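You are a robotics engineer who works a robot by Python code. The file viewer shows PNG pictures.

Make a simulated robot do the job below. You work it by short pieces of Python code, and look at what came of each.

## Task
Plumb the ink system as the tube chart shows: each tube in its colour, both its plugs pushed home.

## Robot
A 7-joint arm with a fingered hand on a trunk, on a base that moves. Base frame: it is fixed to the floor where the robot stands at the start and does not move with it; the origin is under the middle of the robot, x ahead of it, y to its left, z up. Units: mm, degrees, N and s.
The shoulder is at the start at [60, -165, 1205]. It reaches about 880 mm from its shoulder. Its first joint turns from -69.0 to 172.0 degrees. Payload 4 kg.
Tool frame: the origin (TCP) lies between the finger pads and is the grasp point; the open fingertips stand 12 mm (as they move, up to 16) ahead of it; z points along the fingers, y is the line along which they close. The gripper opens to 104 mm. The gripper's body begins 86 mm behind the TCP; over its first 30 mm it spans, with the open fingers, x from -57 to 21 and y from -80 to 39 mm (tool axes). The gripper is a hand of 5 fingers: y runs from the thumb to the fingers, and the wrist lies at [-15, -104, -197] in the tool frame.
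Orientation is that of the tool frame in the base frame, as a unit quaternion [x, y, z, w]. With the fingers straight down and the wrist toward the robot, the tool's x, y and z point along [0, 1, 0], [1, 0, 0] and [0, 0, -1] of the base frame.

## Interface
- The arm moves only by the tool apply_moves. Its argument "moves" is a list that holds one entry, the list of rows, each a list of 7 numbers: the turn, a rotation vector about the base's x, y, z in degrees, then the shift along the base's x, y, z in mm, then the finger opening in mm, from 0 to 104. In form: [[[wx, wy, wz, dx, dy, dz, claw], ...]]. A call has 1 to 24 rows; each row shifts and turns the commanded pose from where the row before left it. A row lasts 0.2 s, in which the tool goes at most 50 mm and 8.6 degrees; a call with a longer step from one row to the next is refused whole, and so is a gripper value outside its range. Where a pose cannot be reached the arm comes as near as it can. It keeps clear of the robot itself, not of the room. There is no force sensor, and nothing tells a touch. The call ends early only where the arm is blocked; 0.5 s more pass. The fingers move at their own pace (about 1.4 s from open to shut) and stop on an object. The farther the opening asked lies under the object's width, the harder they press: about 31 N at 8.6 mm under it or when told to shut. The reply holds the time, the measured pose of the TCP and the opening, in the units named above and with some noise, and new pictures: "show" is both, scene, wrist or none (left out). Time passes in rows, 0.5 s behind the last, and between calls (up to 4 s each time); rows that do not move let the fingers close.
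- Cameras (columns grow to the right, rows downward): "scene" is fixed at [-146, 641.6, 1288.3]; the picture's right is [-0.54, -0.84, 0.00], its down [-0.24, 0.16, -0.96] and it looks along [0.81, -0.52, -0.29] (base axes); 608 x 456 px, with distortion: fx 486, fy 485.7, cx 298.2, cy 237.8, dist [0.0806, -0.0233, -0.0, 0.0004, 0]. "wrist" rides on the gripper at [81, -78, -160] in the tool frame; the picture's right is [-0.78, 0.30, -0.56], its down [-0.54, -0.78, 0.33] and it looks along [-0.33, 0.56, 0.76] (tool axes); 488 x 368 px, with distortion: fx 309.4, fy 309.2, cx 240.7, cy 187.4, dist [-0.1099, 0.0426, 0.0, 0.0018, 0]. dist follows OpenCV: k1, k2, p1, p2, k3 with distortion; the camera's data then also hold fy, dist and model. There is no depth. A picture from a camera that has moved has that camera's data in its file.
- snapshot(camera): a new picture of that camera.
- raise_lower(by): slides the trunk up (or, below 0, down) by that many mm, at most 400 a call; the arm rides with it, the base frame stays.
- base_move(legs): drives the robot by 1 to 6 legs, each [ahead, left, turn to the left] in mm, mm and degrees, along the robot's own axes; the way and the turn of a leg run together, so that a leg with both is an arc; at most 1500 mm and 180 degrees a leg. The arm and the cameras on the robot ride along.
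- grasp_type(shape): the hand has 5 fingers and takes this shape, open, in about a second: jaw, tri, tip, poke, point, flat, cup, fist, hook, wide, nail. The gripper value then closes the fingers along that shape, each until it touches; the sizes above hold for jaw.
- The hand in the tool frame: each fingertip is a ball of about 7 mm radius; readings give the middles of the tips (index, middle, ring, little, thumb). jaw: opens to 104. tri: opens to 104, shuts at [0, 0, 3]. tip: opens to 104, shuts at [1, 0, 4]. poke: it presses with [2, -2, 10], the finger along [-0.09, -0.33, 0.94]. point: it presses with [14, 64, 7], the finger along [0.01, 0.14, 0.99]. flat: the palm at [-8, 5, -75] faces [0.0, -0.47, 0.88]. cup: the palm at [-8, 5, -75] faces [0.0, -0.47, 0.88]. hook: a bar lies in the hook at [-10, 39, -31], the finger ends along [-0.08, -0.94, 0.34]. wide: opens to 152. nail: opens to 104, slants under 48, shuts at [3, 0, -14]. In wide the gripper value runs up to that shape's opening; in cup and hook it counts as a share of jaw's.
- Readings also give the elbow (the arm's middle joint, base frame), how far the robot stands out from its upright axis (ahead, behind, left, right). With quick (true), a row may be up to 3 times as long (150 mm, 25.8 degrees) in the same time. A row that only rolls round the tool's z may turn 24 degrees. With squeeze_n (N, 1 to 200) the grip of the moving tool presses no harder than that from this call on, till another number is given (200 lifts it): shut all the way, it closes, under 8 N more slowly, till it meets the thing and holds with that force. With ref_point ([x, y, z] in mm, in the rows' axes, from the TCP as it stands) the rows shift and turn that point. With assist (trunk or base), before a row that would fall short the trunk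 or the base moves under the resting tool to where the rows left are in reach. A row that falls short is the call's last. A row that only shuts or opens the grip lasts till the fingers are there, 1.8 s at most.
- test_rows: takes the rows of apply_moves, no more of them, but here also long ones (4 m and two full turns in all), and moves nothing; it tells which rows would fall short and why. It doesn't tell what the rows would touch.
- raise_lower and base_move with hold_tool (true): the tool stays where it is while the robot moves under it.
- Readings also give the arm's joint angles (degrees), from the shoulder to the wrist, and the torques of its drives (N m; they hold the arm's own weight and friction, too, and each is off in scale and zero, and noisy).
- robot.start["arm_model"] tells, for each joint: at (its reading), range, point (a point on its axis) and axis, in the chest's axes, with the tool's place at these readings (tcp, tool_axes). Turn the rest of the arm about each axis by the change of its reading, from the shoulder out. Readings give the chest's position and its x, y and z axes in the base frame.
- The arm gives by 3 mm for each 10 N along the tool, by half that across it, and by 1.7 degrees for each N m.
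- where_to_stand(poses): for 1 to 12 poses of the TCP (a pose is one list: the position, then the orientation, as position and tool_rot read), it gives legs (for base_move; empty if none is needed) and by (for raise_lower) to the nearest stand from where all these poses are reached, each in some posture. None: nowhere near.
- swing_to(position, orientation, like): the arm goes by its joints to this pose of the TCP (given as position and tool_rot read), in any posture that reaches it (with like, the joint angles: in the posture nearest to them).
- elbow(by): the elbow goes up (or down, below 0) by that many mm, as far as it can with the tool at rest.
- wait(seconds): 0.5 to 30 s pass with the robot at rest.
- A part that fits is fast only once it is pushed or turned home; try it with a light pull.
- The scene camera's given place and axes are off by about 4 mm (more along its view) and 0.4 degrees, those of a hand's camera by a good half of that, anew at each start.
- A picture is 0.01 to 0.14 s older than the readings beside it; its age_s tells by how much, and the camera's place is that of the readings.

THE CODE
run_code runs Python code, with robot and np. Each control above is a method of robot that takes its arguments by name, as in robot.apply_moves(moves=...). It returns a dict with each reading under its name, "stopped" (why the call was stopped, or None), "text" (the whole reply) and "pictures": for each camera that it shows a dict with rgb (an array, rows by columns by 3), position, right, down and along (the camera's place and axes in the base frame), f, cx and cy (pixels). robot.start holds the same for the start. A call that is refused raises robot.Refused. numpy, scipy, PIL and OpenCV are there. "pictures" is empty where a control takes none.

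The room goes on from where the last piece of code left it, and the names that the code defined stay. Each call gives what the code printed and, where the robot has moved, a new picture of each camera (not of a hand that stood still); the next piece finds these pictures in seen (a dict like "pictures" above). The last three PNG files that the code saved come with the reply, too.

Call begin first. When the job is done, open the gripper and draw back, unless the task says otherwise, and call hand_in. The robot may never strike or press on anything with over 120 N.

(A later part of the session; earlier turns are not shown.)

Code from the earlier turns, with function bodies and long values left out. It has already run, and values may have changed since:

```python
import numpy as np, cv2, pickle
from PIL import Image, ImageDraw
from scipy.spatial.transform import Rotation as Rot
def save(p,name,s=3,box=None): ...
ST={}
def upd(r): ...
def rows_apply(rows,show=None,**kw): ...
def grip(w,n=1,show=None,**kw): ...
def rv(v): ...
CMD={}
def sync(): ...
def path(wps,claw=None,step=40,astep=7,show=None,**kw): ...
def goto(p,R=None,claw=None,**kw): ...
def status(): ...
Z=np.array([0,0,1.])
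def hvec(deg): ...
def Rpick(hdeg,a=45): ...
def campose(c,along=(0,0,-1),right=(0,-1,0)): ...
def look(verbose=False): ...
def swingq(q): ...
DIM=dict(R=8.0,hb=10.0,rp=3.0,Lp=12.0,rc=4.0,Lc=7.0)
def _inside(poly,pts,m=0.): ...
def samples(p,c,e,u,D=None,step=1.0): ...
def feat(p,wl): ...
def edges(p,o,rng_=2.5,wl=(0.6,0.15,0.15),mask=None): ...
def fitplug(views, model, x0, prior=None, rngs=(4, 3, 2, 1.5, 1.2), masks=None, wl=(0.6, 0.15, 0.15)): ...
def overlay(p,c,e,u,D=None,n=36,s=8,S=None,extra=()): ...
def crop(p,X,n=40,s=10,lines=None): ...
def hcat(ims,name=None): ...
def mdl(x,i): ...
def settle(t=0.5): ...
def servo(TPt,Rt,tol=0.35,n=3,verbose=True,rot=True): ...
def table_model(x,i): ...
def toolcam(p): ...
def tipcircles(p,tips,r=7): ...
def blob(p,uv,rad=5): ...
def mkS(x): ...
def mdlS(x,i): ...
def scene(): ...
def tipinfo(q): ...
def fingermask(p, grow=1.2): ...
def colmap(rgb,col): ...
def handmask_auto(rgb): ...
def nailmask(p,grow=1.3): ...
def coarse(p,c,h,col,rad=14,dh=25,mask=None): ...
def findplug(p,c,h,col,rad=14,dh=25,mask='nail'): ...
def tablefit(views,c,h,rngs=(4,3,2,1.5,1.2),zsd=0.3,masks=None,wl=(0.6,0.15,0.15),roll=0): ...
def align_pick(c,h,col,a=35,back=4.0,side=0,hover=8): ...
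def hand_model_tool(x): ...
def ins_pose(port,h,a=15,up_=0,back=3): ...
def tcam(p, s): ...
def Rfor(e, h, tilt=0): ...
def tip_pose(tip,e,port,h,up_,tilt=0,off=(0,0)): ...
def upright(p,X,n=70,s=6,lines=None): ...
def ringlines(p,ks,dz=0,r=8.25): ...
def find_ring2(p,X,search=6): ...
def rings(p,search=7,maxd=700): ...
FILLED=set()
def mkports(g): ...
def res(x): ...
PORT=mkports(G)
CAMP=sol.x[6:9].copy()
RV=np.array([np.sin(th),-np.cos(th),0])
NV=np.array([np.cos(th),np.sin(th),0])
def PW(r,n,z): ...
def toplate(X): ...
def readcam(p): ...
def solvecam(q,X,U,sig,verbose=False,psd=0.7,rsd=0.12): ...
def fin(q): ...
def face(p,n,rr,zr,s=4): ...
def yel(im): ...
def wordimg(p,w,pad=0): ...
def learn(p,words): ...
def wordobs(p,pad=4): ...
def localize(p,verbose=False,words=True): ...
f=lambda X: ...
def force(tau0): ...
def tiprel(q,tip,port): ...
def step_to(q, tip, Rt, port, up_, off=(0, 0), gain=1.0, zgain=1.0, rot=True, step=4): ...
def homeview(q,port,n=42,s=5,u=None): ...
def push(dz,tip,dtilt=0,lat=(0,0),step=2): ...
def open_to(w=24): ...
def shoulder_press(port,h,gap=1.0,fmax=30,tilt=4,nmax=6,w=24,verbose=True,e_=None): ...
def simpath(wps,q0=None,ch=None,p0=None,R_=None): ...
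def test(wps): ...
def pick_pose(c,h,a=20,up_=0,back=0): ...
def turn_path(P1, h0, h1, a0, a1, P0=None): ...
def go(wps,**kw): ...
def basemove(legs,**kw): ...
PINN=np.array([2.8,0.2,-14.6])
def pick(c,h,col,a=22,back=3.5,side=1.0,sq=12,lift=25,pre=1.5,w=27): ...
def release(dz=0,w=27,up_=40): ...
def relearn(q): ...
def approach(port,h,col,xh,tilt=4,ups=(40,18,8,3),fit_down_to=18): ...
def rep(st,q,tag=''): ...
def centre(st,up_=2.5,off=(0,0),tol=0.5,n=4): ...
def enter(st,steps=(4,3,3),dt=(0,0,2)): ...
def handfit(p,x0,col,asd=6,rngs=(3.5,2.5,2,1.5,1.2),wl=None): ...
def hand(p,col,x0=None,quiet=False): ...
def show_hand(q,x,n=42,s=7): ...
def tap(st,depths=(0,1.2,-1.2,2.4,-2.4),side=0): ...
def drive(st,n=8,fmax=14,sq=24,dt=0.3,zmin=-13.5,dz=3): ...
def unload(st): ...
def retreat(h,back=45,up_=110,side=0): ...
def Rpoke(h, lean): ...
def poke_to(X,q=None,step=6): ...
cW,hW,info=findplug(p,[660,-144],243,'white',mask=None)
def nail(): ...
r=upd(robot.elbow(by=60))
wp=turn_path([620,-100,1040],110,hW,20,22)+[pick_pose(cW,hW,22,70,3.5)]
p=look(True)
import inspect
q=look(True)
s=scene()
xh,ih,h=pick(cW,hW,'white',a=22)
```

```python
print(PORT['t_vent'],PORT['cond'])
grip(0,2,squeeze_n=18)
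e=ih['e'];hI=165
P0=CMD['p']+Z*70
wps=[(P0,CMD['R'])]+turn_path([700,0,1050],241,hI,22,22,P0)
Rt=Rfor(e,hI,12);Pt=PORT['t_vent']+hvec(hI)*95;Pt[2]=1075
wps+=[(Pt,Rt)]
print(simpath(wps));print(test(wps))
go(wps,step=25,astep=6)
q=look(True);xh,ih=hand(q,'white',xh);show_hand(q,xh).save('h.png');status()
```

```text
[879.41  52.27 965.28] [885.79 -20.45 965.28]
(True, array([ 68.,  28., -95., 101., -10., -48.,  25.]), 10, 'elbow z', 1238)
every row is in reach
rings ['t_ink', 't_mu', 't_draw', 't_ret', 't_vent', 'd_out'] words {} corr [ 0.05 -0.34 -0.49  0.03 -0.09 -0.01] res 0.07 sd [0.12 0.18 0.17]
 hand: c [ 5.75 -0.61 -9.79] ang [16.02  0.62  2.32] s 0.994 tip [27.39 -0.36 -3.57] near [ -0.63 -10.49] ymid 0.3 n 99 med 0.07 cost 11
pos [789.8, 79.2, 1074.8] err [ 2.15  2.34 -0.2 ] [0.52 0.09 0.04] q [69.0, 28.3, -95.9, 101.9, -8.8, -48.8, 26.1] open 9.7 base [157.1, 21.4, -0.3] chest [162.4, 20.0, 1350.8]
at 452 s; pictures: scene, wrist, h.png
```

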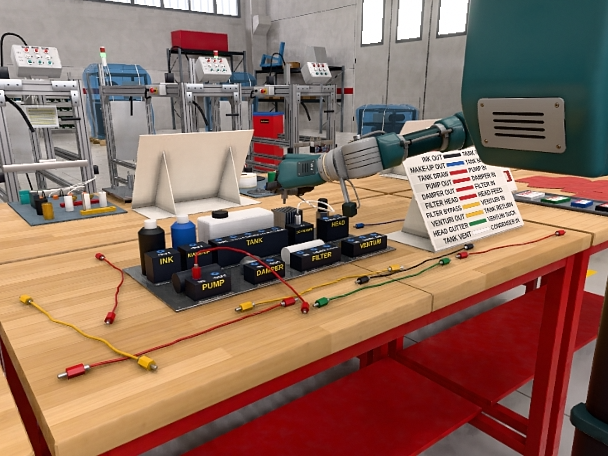

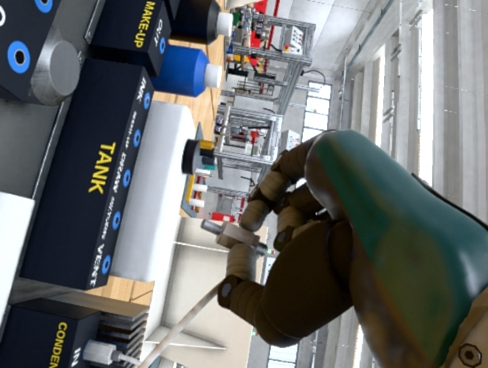

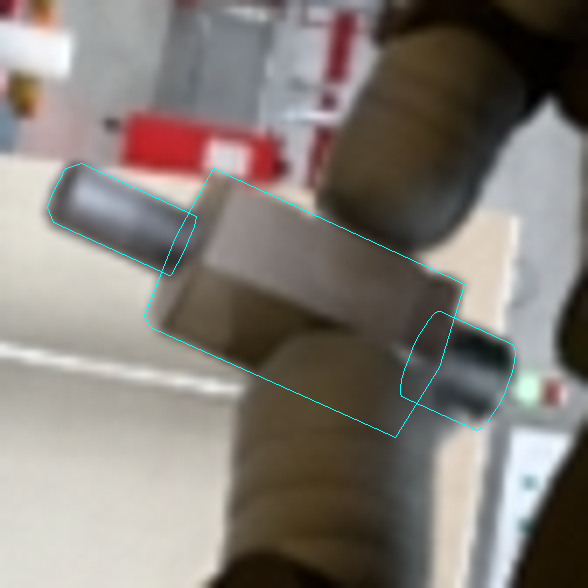

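```python
st=approach('t_vent',165,'white',xh,tilt=4,ups=(32,8),fit_down_to=30)
save(st['q'],'w.png',2); s=scene(); save(s,'s.png',5,(220,140,400,290))
```

```text
relearnt TANK 0.73 cc 0.984
 hand: c [ 5.76 -0.6  -9.81] ang [15.19  0.3   3.5 ] s 0.989 tip [27.37 -0.48 -3.94] near [ -0.61 -10.48] ymid 0.3 n 75 med 0.07 cost 6
 up 32 tip [ 1.44  0.76 31.73] nr 4 nw 4 corr [ 0.63 -0.72  0.42] sd [0.17 0.06 0.08] cam [ 301.9   -41.29 1001.3 ]
 up 8 tip [-0.3  -0.87  8.13] nr 0 nw 4 corr [-0.46 -0.74 -0.87] sd [0.16 0.07 0.1 ] cam [300.23 -42.96 974.71]
at 458 s; pictures: scene, wrist, app.png, w.png, s.png
```

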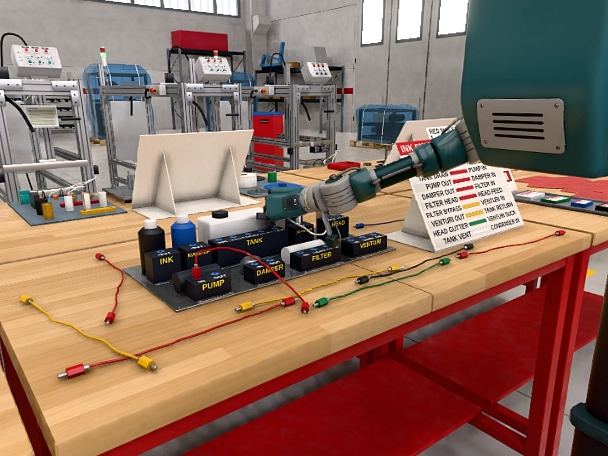

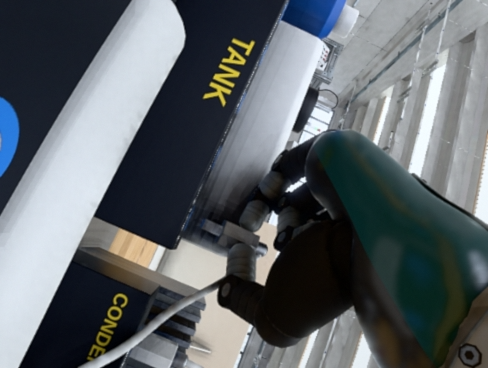

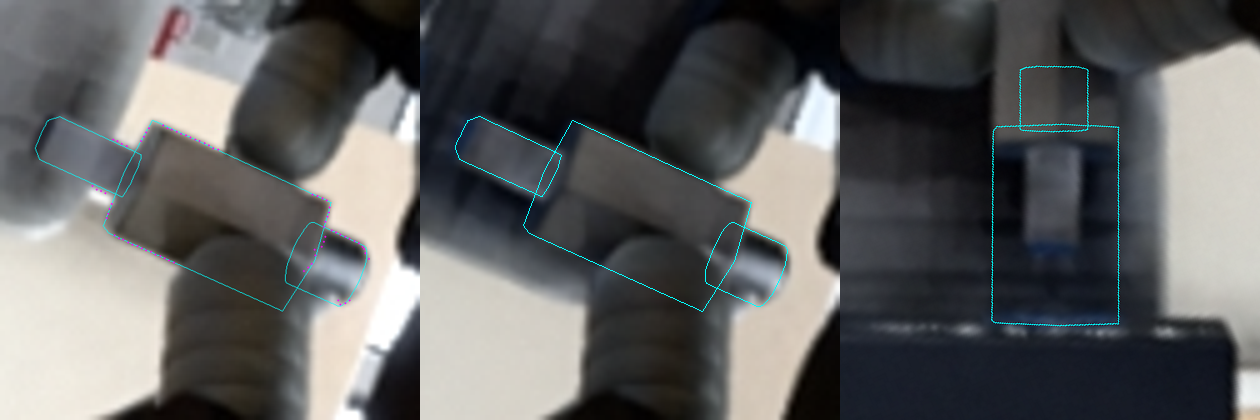

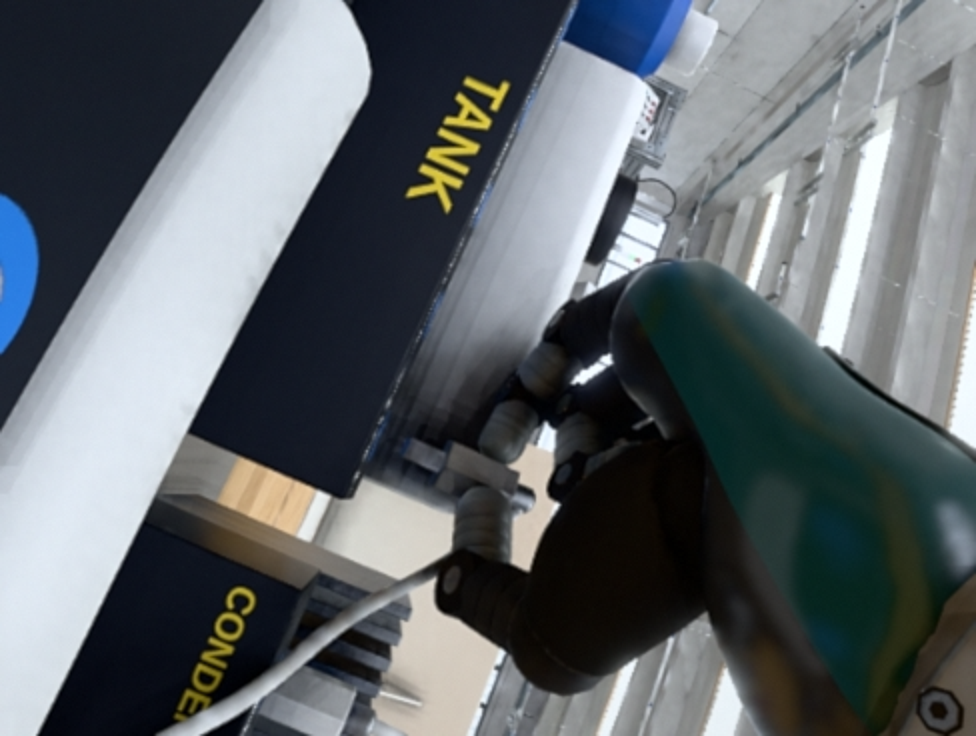

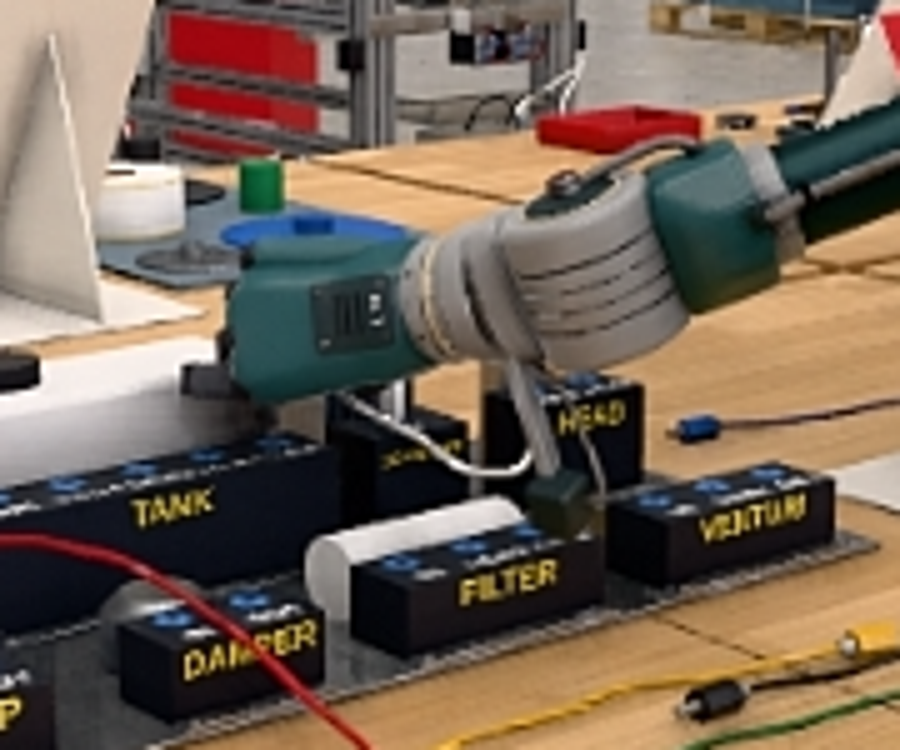

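```python
ok=tap(st);print(ok)
if ok: drive(st)
```

```text
centre tip [-0.28  0.39  2.23] F [-0. -0. -0.] nw 4 nr 0 cam z 968.8 dist 23.7
  centre tip [-0.36 -0.12  1.49] F [-0. -0. -0.] nw 4 nr 0 cam z 968.1 dist 23.7
  tap 0.0 tip [-0.79  0.32 -2.87] F [-0.82 -0.87  2.82] nw 4 nr 0 cam z 963.7 dist 24.3
True
  push tip [-0.66 -0.29 -4.07] F [-0.04 -0.73  3.97] nw 4 nr 0 cam z 962.0 dist 22.4
  push tip [-0.94 -0.19 -6.18] F [-2.15 -1.25  7.27] nw 4 nr 0 cam z 961.1 dist 23.0
  push tip [-1.17 -0.45 -6.72] F [-1.77 -1.17 10.65] nw 4 nr 0 cam z 960.4 dist 23.0
  push tip [-1.39 -0.1  -7.97] F [-4.31 -0.84 13.41] nw 4 nr 0 cam z 960.5 dist 23.3
  push tip [-1.68 -0.1  -9.34] F [-3.23 -0.64 15.59] nw 4 nr 0 cam z 959.0 dist 23.9
at 465 s; pictures: scene, wrist, ent.png, drv.png
```

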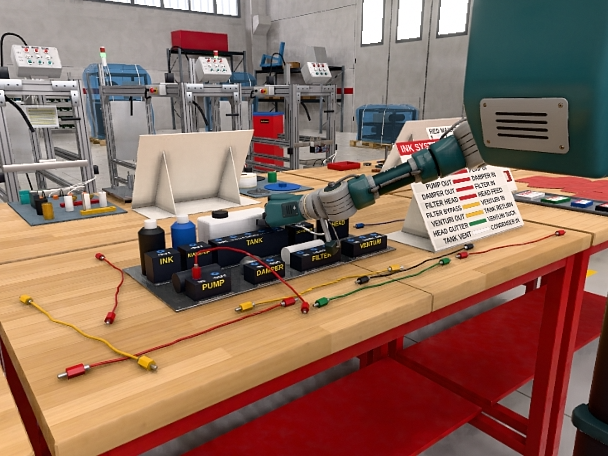

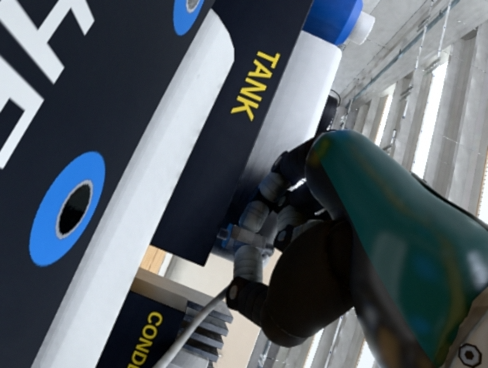

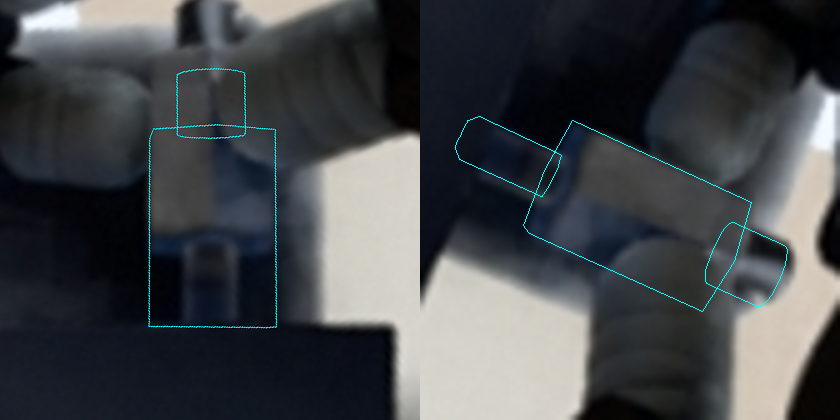

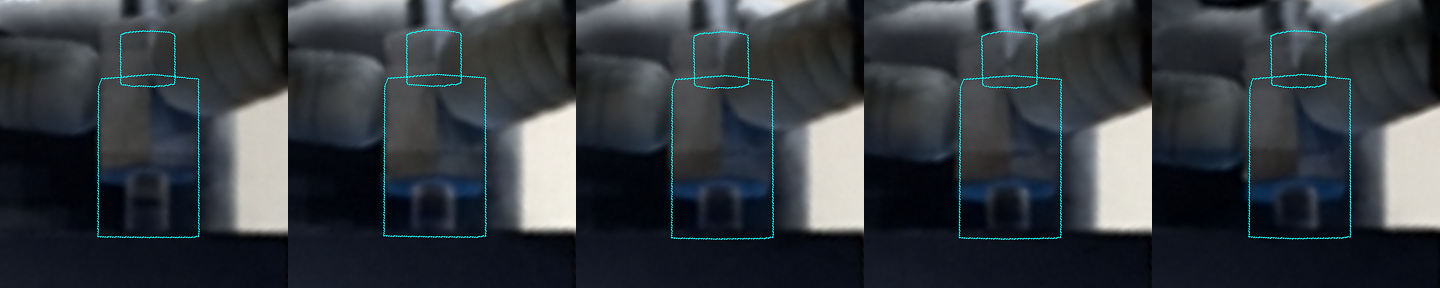

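```python
unload(st)
ims=shoulder_press('t_vent',165,6.5,fmax=32)
q=look();ims.append(homeview(q,'t_vent',u=q['TR'][:,1]));hcat(ims,'prs.png')
```

```text
press: e [-0.77  0.01 -1.43] open 4.3 idx [  5.2   8.5 -14.2] thb [  2.9  -8.7 -15.9] dist 17.4
  cmd dz -7.0 [ 0.65  0.13 -1.89] F [ 4.85  1.33 10.16] nw 4
  cmd dz -14.0 [ 1.32  1.19 -3.67] F [ 4.62  2.37 17.95] nw 4
  cmd dz -21.0 [ 1.31  1.72 -4.04] F [ 5.22  2.36 27.22] nw 4
  cmd dz -23.6 [ 1.52  1.93 -4.34] F [ 4.95  1.51 31.54] nw 4
at 479 s; pictures: scene, wrist, prs.png
```

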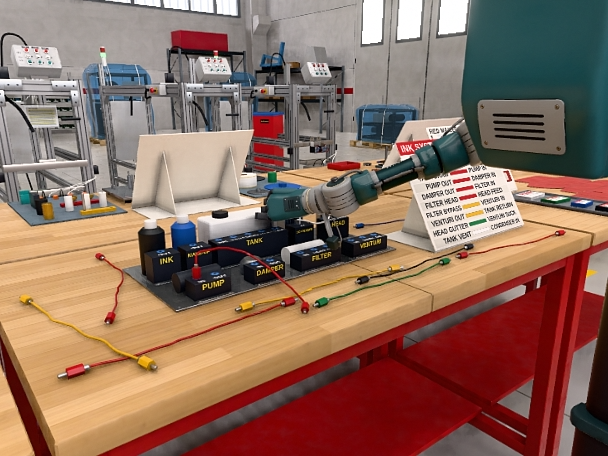

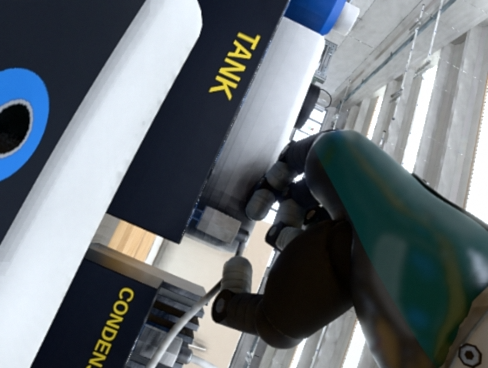

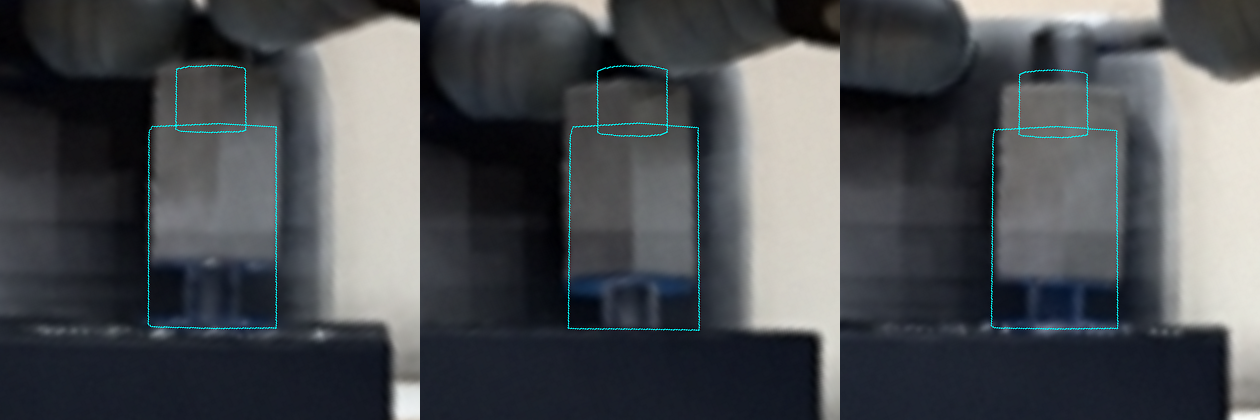

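```python
src='''
def press2(port,h,gap=1.0,fmax=28,tilt=4,w=24,sq=22,wig=1.5,hi=0.8,nw=1,roll=0):
    a=np.radians(14);e_=np.array([np.cos(a),0,np.sin(a)])
    Rt=rv(hvec(h)*np.radians(roll))@Rfor(e_,h,tilt);P_=PORT[port]+Z*(gap+22.2+7.5+hi)-Rt@(PINN+[0,0.3,0.5])
    q=look();d=P_-q['TP']
    wv=Rot.from_matrix(Rt@q['TR'].T).as_rotvec()
    if np.linalg.norm(d[:2])>6: goto(CMD['p']+Z*d[2],rv(wv)@CMD['R'],step=6);q=look();d=P_-q['TP'];wv*=0
    goto(CMD['p']+d,rv(wv)@CMD['R'],step=6);settle(0.5);q=look()
    for i in range(2):
        d=P_-q['TP']
        if np.linalg.norm(d)<0.8: break
        goto(CMD['p']+d*0.8,step=5);q=look()
    tau0=np.array(ST['joint torques']);hv=lambda q: homeview(q,port,u=q['TR'][:,1],n=40,s=4)
    rows_apply([[0]*6+[x] for x in (18,12,6,0,0,0)],squeeze_n=sq);q=look();ims=[hv(q)];z0=CMD['p'][2];T0_=q['TP'].copy()
    F=force(tau0);print(' press: e',P_-q['TP'],tipinfo(q),'F',F)
    def down(q,F):
        for i in range(7):
            if F[2]>fmax-2.5 or (q['TP']-T0_)[2]<-(gap+8): break
            goto(CMD['p']-Z*min(7,max(2.5,(fmax-F[2])*0.55)),step=2.5);q=look();F=force(tau0)
            print('  cmd dz %.1f'%(CMD['p'][2]-z0),q['TP']-T0_,'F',F,'nw',q['nw'],'dist %.1f'%np.linalg.norm(q['tips'][0]-q['tips'][4]))
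        return q,F
    q,F=down(q,F*0);ims.append(hv(q))
    for k in range(nw):
        c=CMD['p'].copy();A=hvec(h);B=np.cross(A,Z)
        for d in (A,-A,B,-B):
            path([(c+d*wig*0.5,CMD['R']),(c+d*wig,CMD['R'])]);q=look();F=force(tau0);print('  wig',q['TP']-T0_,'F',F)
        goto(c);q=look();F=force(tau0);ims.append(hv(q));q,F=down(q,F)
    goto(CMD['p']+Z*((q['TP']-T0_)[2]-(CMD['p'][2]-z0)+1),step=5)
    open_to(w);q=look();ims.append(hv(q));hcat(ims,'prs.png')
    return q
'''
open('lib29.py','w').write(src);exec(src)
q=press2('t_vent',165,5.0)
```

```text
press: e [-1.66 -0.69 -3.28] open 0.1 idx [  4.4   3.1 -15.6] thb [  0.7  -5.  -17.3] dist 9.1 F [2.43 0.75 5.72]
  cmd dz -7.0 [ 0.85  0.89 -0.89] F [ 2.39  0.68 15.1 ] nw 4 dist 8.4
  cmd dz -14.0 [ 0.88  2.1  -4.49] F [ 6.11  3.27 20.19] nw 4 dist 9.9
  cmd dz -18.3 [ 2.38  4.81 -6.94] F [ 7.52  5.89 22.85] nw 4 dist 7.9
  cmd dz -21.1 [ 2.02  4.63 -7.12] F [ 9.01  6.86 26.7 ] nw 4 dist 7.6
  wig [ 1.5   4.96 -9.19] F [ 9.71  6.24 24.66]
  wig [ 3.5   5.36 -9.55] F [ 7.16  6.35 23.52]
  wig [ 3.3   5.41 -9.63] F [11.08  6.42 21.41]
  wig [ 2.99  5.25 -9.52] F [ 9.84  8.74 23.05]
  cmd dz -23.6 [ 3.15  5.24 -9.61] F [ 8.24  6.17 26.62] nw 4 dist 8.1
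at 496 s; pictures: scene, wrist, prs.png
```

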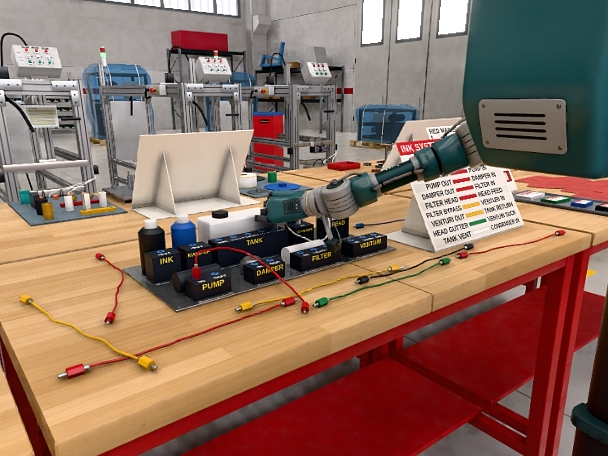

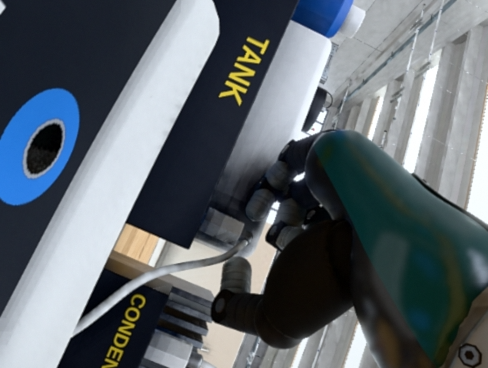

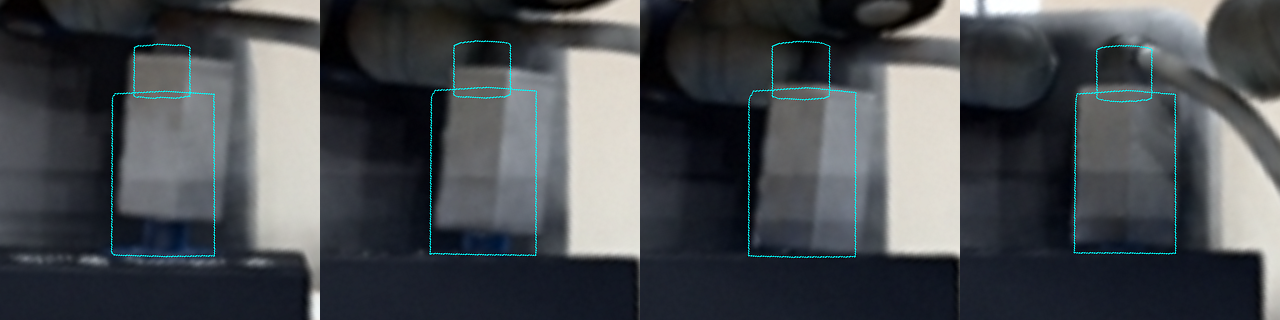

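```python
q=look();a=homeview(q,'t_vent',u=q['TR'][:,1],n=36,s=8)
b=upright(q,PORT['t_vent']+Z*14,36,8,[])
b=Image.fromarray(np.clip(255*(np.array(b)/255.)**0.55,0,255).astype('u1'))
hcat([a,b],'hv.png')
FILLED.add('t_vent')
retreat(165,60,side=15)
q=look(True);save(q,'w.png',2); s=scene(); save(s,'s.png',5,(220,140,400,290))
```

```text
rings ['t_ink', 't_mu', 't_draw', 't_ret'] words {'TANK': 3} corr [ 0.3  -0.84  0.02 -0.05 -0.    0.01] res 0.05 sd [0.35 0.2  0.2 ]
at 500 s; pictures: scene, wrist, hv.png, w.png, s.png
```

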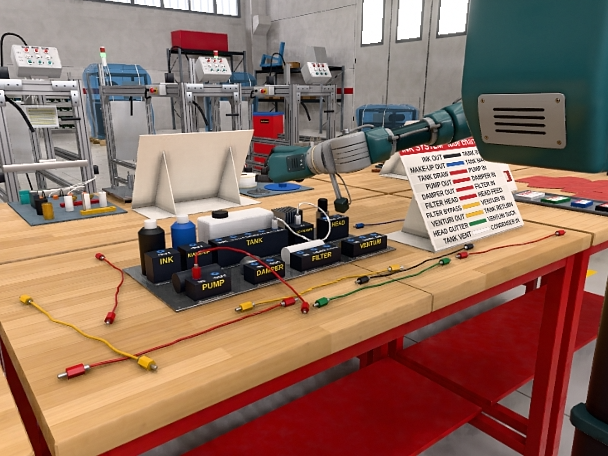

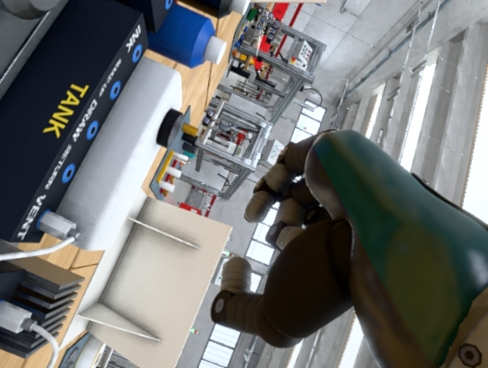

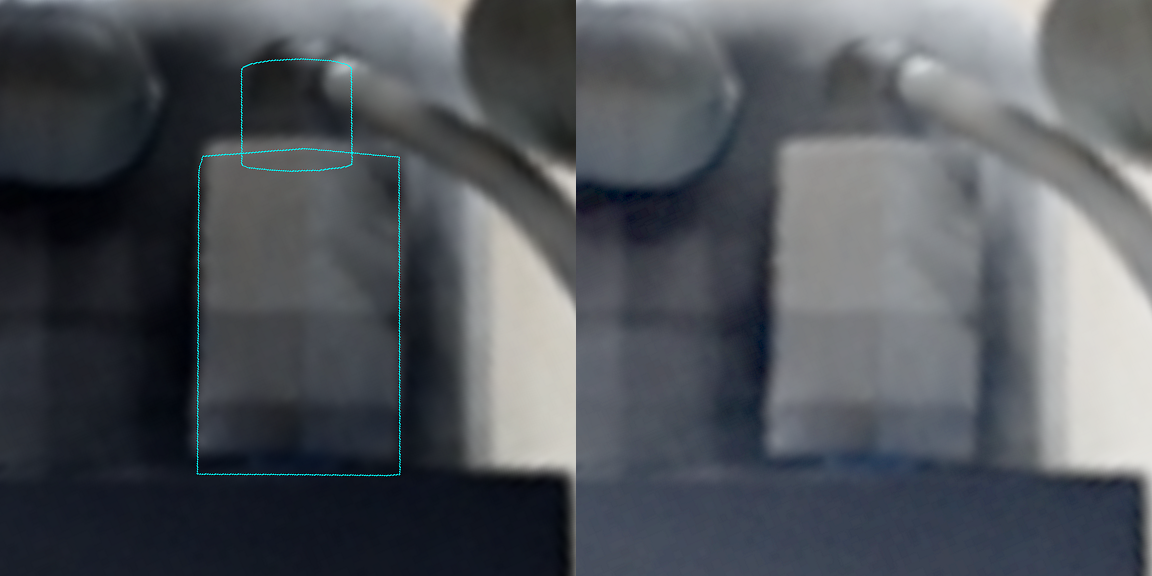

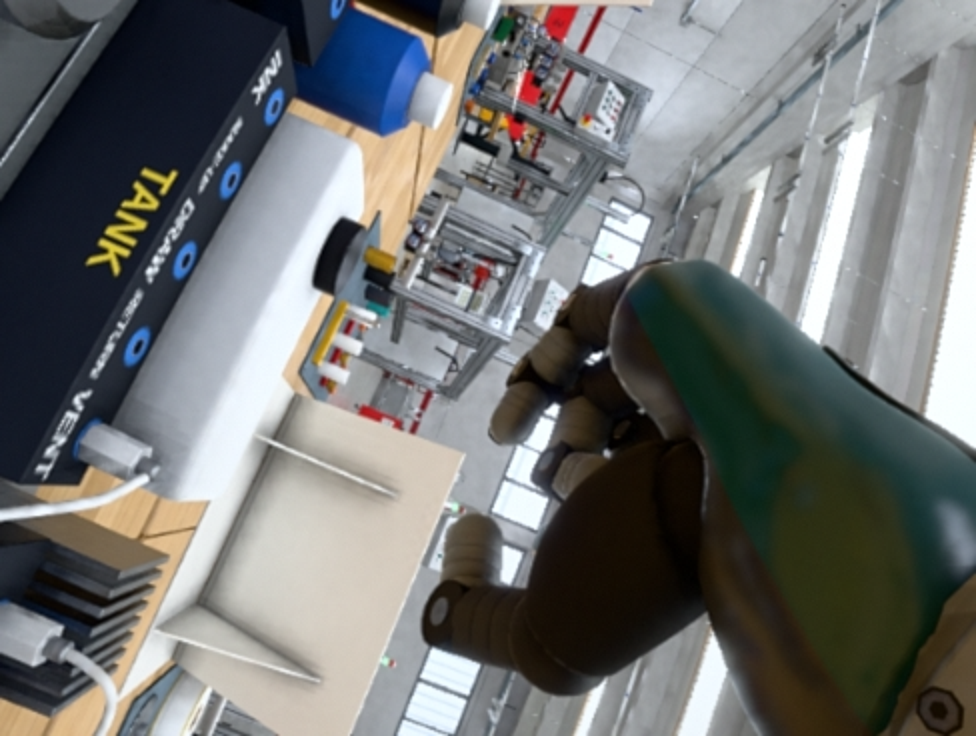

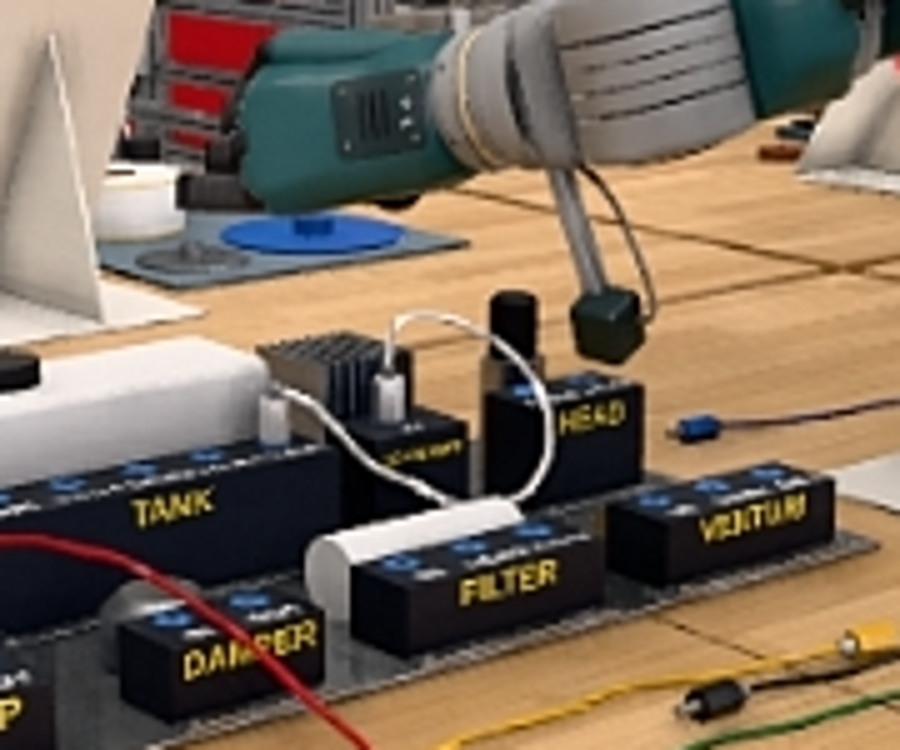

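```python
print(DIM)
src='''
def hv2(q,port,n=40,s=4,g=0.6):
    c=PORT[port]+Z*DIM['hb'];o,polys=samples(q,c,-Z,q['TR'][:,1]);L=[(np.vstack([a,a[:1]]),(0,255,255)) for a in (polys[0],polys[2])]
    q2=dict(q);q2['rgb']=np.clip(255*(q['rgb']/255.)**g,0,255).astype('u1')
    return upright(q2,PORT[port]+Z*16,n,s,L)
def midtip(q): return q['TP']+q['TR']@((q['tips'][0]+q['tips'][4])/2)
def top_press(port,h,gap=1.0,fmax=28,tilt=4,w=2,wig=1.0,nw=1,start=4):
    a=np.radians(14);e_=np.array([np.cos(a),0,np.sin(a)]);Rt=Rfor(e_,h,tilt)
    grip(w,5,squeeze_n=20);q=look();m=(q['tips'][0]+q['tips'][4])/2;print(tipinfo(q))
    tgt=PORT[port]+Z*(gap+29.5+7+start);P_=tgt-Rt@m;d=P_-q['TP'];wv=Rot.from_matrix(Rt@q['TR'].T).as_rotvec()
    if np.linalg.norm(d[:2])>8: goto(CMD['p']+d+Z*12,rv(wv)@CMD['R'],step=15);settle(0.5);q=look();d=P_-q['TP'];wv=Rot.from_matrix(Rt@q['TR'].T).as_rotvec()*0.5
    goto(CMD['p']+d,rv(wv)@CMD['R'],step=6);settle(0.5);q=look()
    for i in range(2):
        d=tgt-midtip(q)
        if np.linalg.norm(d[:2])<0.6: break
        goto(CMD['p']+d*0.8,step=5);settle(0.5);q=look()
    tau0=np.array(ST['joint torques']);ims=[hv2(q,port)];z0=CMD['p'][2];F=np.zeros(3)
    def rp(tag,q):
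        F=force(tau0);print('  ',tag,'mid',toplate(midtip(q))-toplate(PORT[port]),'F',F,'nw',q['nw'],'tips',q['tips'][0],q['tips'][4]);return F
    rp('start',q)
    def down(q,F):
        for i in range(8):
            if F[2]>fmax-2.5 or (midtip(q)-PORT[port])[2]<31: break
            d=(tgt-midtip(q))*[1,1,0]*0.7
            goto(CMD['p']+d-Z*min(6,max(2.5,(fmax-F[2])*0.55)),step=2.5);q=look();F=rp('dz %.1f'%(CMD['p'][2]-z0),q)
            if 5<F[2]<14: ims.append(hv2(q,port))
        return q,F
    q,F=down(q,F);ims.append(hv2(q,port))
    for k in range(nw):
        c=CMD['p'].copy();A=hvec(h);B=np.cross(A,Z)
        for d in (A,-A,B,-B):
            path([(c+d*wig*0.5,CMD['R']),(c+d*wig,CMD['R'])]);q=look();F=rp('wig',q)
        goto(c);q=look();F=rp('end',q);ims.append(hv2(q,port))
    goto(CMD['p']+Z*(z0-CMD['p'][2]+3),step=5);settle(0.5)
    q=look();ims.append(hv2(q,port));hcat(ims,'prs.png');hcat([hv2(q,port,30,9),upright(q,PORT[port]+Z*16,30,9,[])],'hv.png')
    return q
'''
open('lib30.py','w').write(src);exec(src)
q=top_press('t_vent',165,1.2)
```

```text
{'R': 7.9559999999999995, 'hb': 11.118, 'rp': 2.703, 'Lp': 11.526000000000002, 'rc': 3.927, 'Lc': 6.9}
open 0.0 idx [  3.9   2.2 -13.2] thb [  1.7  -6.6 -14.6] dist 9.2
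   start mid [-0.57  0.13 42.42] F [-0. -0. -0.] nw 3 tips [  3.9   2.2 -13.2] [  1.7  -6.6 -14.6]
   dz -6.0 mid [ 0.01 -0.37 37.37] F [0.7  0.01 0.04] nw 3 tips [  3.9   2.2 -13.2] [  1.7  -6.6 -14.6]
   dz -12.0 mid [-1.41 -0.48 34.66] F [0.75 1.41 5.71] nw 3 tips [  3.9   2.2 -13.2] [  0.4  -7.5 -16.2]
   dz -18.0 mid [-2.48 -0.53 32.4 ] F [-0.07  2.36 13.42] nw 3 tips [  5.8   1.7 -13.5] [ -2.3  -5.  -16.1]
   dz -24.0 mid [-6.59  0.7  31.97] F [ 3.02  6.72 18.38] nw 3 tips [  4.8   0.1 -15.7] [ -2.7   0.  -17.4]
   dz -29.3 mid [-5.73  1.39 31.75] F [ 4.63 10.25 24.06] nw 3 tips [  4.8   0.1 -15.7] [ -2.7   0.  -17.4]
   dz -31.8 mid [-5.08  1.84 31.74] F [ 8.41 14.9  26.81] nw 3 tips [  4.6   1.1 -14.7] [ -2.7   0.7 -18.1]
   wig mid [-4.68  1.6  31.64] F [ 8.52 14.85 26.94] nw 3 tips [  4.6   1.1 -14.7] [ -2.7   0.7 -18.1]
   wig mid [-4.53  1.71 31.69] F [ 4.39 13.26 27.62] nw 3 tips [  4.6   1.1 -14.7] [ -2.7   0.7 -18.1]
   wig mid [-4.41  1.59 31.73] F [ 7.23 14.55 26.59] nw 3 tips [  4.6   1.1 -14.7] [ -2.7   0.7 -18.1]
   wig mid [-4.51  1.84 31.79] F [ 8.58 15.51 24.66] nw 3 tips [  4.6   1.1 -14.7] [ -2.7   0.7 -18.1]
   end mid [-4.46  2.04 31.65] F [ 5.83 13.12 27.38] nw 3 tips [  4.6   1.1 -14.7] [ -2.7   0.7 -18.1]
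at 520 s; pictures: scene, wrist, prs.png, hv.png
```

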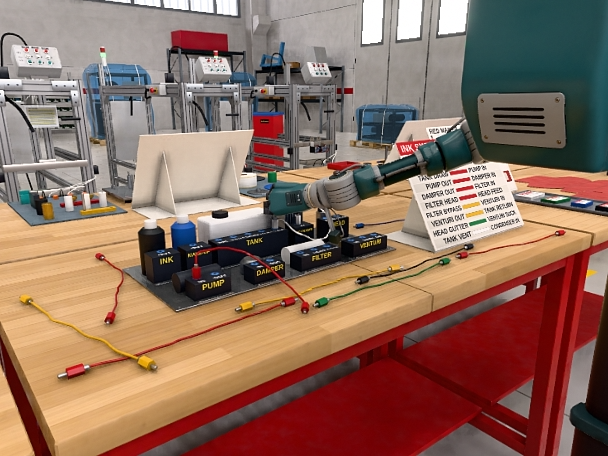

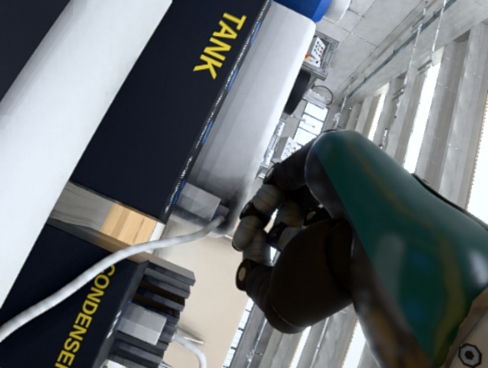

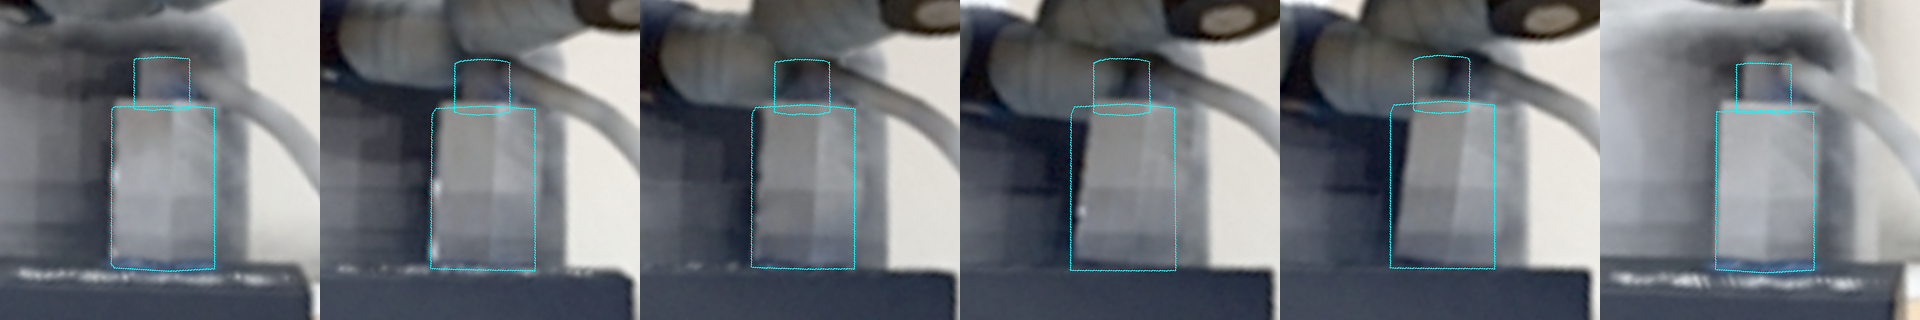

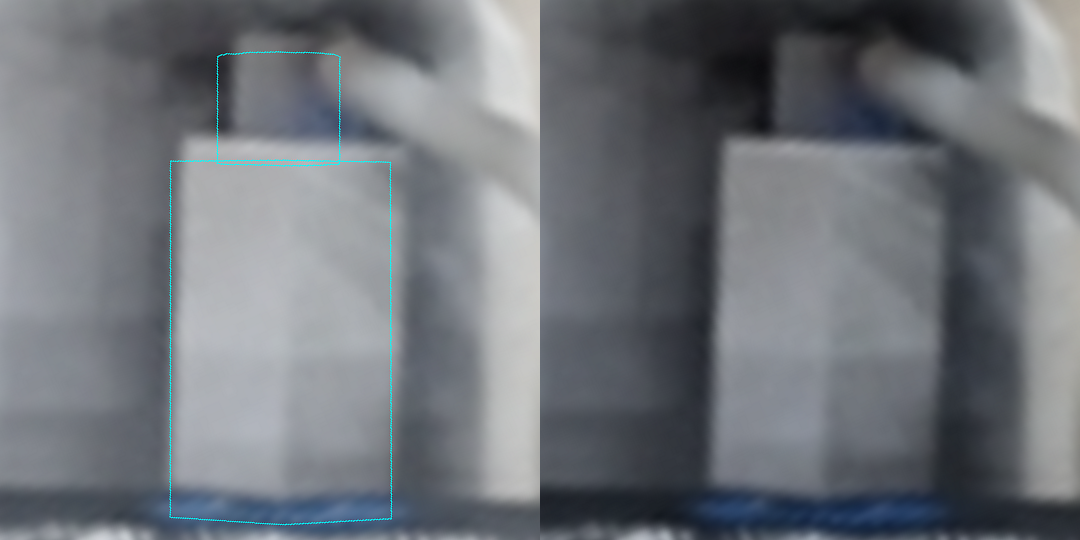

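```python
src='''
def idxpt(q,s=1.5): return q['TP']+q['TR']@(q['tips'][0]+s*np.array([0,.85,-.52]))
def index_press(port,h,gap=1.0,fmax=28,tilt=2,w=14,wig=1.0,nw=1,start=4,off=(0,0),s=1.5,gain=0.7):
    a=np.radians(14);e_=np.array([np.cos(a),0,np.sin(a)]);Rt=Rfor(e_,h,tilt)
    tgt=PORT[port]+Z*(gap+29.5+8+start)+RV*off[0]+NV*off[1]
    q=look();dz=(tgt-idxpt(q,s))[2]
    if dz>0.5: goto(CMD['p']+Z*dz,step=8)
    grip(w,4,squeeze_n=30);q=look();m=q['TR'].T@(idxpt(q,s)-q['TP'])
    P_=tgt-Rt@m;d=P_-q['TP'];wv=Rot.from_matrix(Rt@q['TR'].T).as_rotvec()
    if np.linalg.norm(d[:2])>22: goto(CMD['p']+d+Z*12,rv(wv)@CMD['R'],step=15);settle(0.5);q=look();d=P_-q['TP'];wv=Rot.from_matrix(Rt@q['TR'].T).as_rotvec()*0.5
    goto(CMD['p']+d,rv(wv)@CMD['R'],step=6);settle(0.5);q=look()
    for i in range(2):
        d=tgt-idxpt(q,s)
        if np.linalg.norm(d[:2])<0.6: break
        goto(CMD['p']+d*0.8,step=5);settle(0.5);q=look()
    tau0=np.array(ST['joint torques']);ims=[hv2(q,port)];c0=CMD['p'].copy();z0=c0[2];F=np.zeros(3)
    def rp(tag,q):
        F=force(tau0);print('  ',tag,'idx',toplate(idxpt(q,s))-toplate(PORT[port]),'F',F,'nw',q['nw'],'tip',q['tips'][0],'cmd',(toplate(CMD['p'])-toplate(c0))[:2]);return F
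    rp('start',q)
    bad=lambda q: np.linalg.norm((tgt-idxpt(q,s))[:2])>5 or (idxpt(q,s)-PORT[port])[2]<33
    def down(q,F):
        for i in range(9):
            if F[2]>fmax-2.5 or bad(q): break
            d=(tgt-idxpt(q,s))*[1,1,0]*gain
            goto(CMD['p']+d-Z*min(5,max(2.5,(fmax-F[2])*0.55)),step=2.5);q=look();F=rp('dz %.1f'%(CMD['p'][2]-z0),q)
            if 5<F[2]<16 and len(ims)<3: ims.append(hv2(q,port))
        return q,F
    q,F=down(q,F);ims.append(hv2(q,port))
    for k in range(0 if bad(q) else nw):
        c=CMD['p']+(tgt-idxpt(q,s))*[1,1,0]*gain;A=hvec(h);B=np.cross(A,Z)
        path([(c+d*wig,CMD['R']) for d in (A,B,-A,-B,A,B,-A,-B,0*A)]);q=look();F=rp('wiggled',q);ims.append(hv2(q,port))
    goto(c0+Z*3,step=5);settle(0.5)
    q=look();ims.append(hv2(q,port));hcat(ims,'prs.png');hcat([hv2(q,port,30,9),upright(q,PORT[port]+Z*16,30,9,[])],'hv.png')
    return q
'''
open('lib31.py','w').write(src);exec(src)
q=index_press('t_vent',165,1.4,fmax=26)
```

```text
start idx [ 0.11  0.35 42.98] F [-0. -0. -0.] nw 3 tip [  3.5  15.6 -13.1] cmd [0. 0.]
   dz -5.0 idx [-0.44  0.51 37.83] F [ 1.94  0.8  -0.78] nw 4 tip [  3.5  15.6 -13.1] cmd [-0.08 -0.25]
   dz -10.0 idx [ 0.21 -0.02 35.6 ] F [0.17 0.48 3.37] nw 4 tip [  3.5  15.6 -13.1] cmd [ 0.23 -0.61]
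   dz -15.0 idx [-1.19 -0.83 35.29] F [0.7  0.41 8.58] nw 3 tip [  2.7  14.9 -14.8] cmd [ 0.09 -0.59]
   dz -20.0 idx [-0.61 -0.16 34.52] F [ 0.65  1.62 16.24] nw 3 tip [  2.7  14.9 -14.8] cmd [ 0.92 -0.01]
   dz -25.0 idx [-0.33  1.04 33.36] F [ 1.5   1.68 22.74] nw 3 tip [  2.9  14.9 -13.1] cmd [1.34 0.1 ]
   dz -27.5 idx [-0.03 -0.05 33.32] F [ 3.02  1.65 24.77] nw 3 tip [  2.9  14.9 -13.1] cmd [ 1.57 -0.63]
   wiggled idx [ 0.18 -0.5  33.11] F [ 2.6  2.3 23.3] nw 3 tip [  3.3  14.  -13.6] cmd [ 1.6  -0.59]
at 538 s; pictures: scene, wrist, prs.png, hv.png
```

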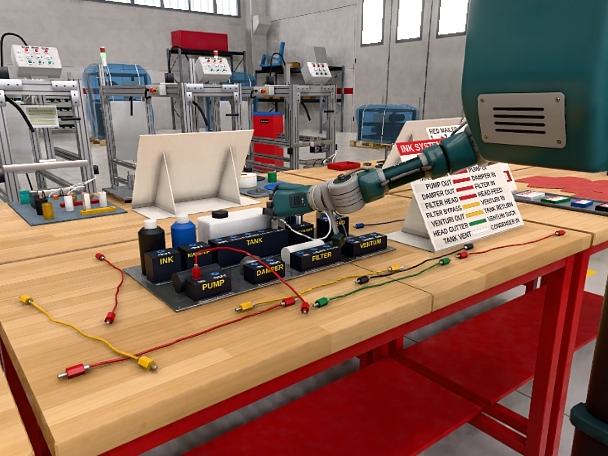

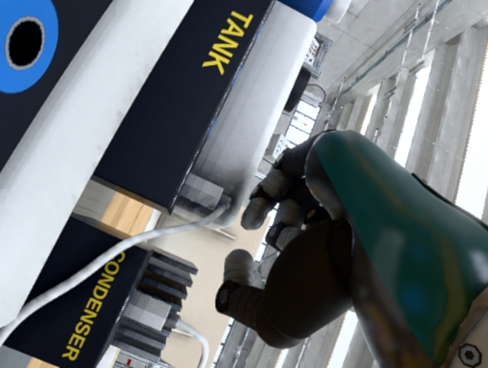

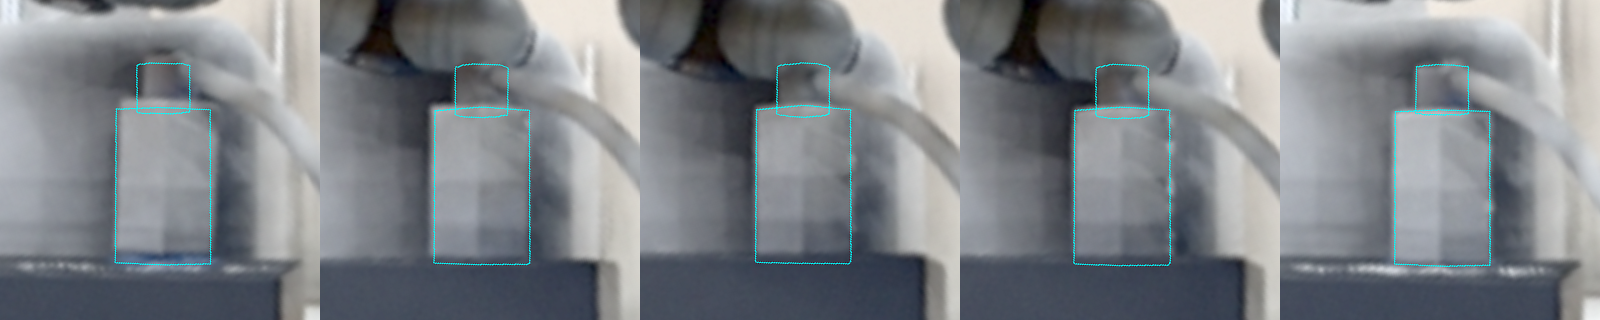

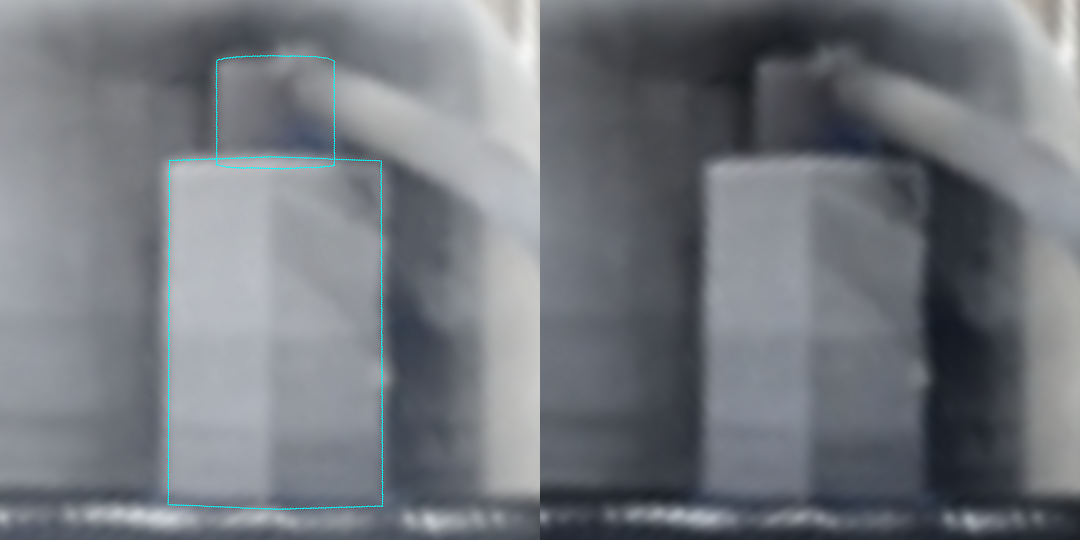

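```python
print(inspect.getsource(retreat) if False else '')
retreat(165,70,side=0); grip(27,3)
P_,R_=campose(PW(430,-150,1060),along=PW(465,50,945)-PW(430,-150,1060),right=(0,0,1))
a=np.radians(14);e_=np.array([np.cos(a),0,np.sin(a)]);Rt=Rfor(e_,165,25)
Pt=PW(455,-165,1050)-Rt@CAMP;print(Pt,'wrist',Pt+Rt@[-15,-104,-197])
go([(Pt,Rt)],step=30);settle(0.5)
q=look(True);save(q,'w.png',2);status()
```

```text
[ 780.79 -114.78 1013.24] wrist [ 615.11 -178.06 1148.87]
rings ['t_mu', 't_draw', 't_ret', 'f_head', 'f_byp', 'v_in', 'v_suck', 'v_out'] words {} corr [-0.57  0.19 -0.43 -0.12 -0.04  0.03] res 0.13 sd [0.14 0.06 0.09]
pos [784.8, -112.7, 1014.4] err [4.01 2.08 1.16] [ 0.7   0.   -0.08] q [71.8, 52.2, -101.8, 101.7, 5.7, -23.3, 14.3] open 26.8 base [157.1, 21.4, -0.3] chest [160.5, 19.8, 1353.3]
at 546 s; pictures: scene, wrist, w.png
```

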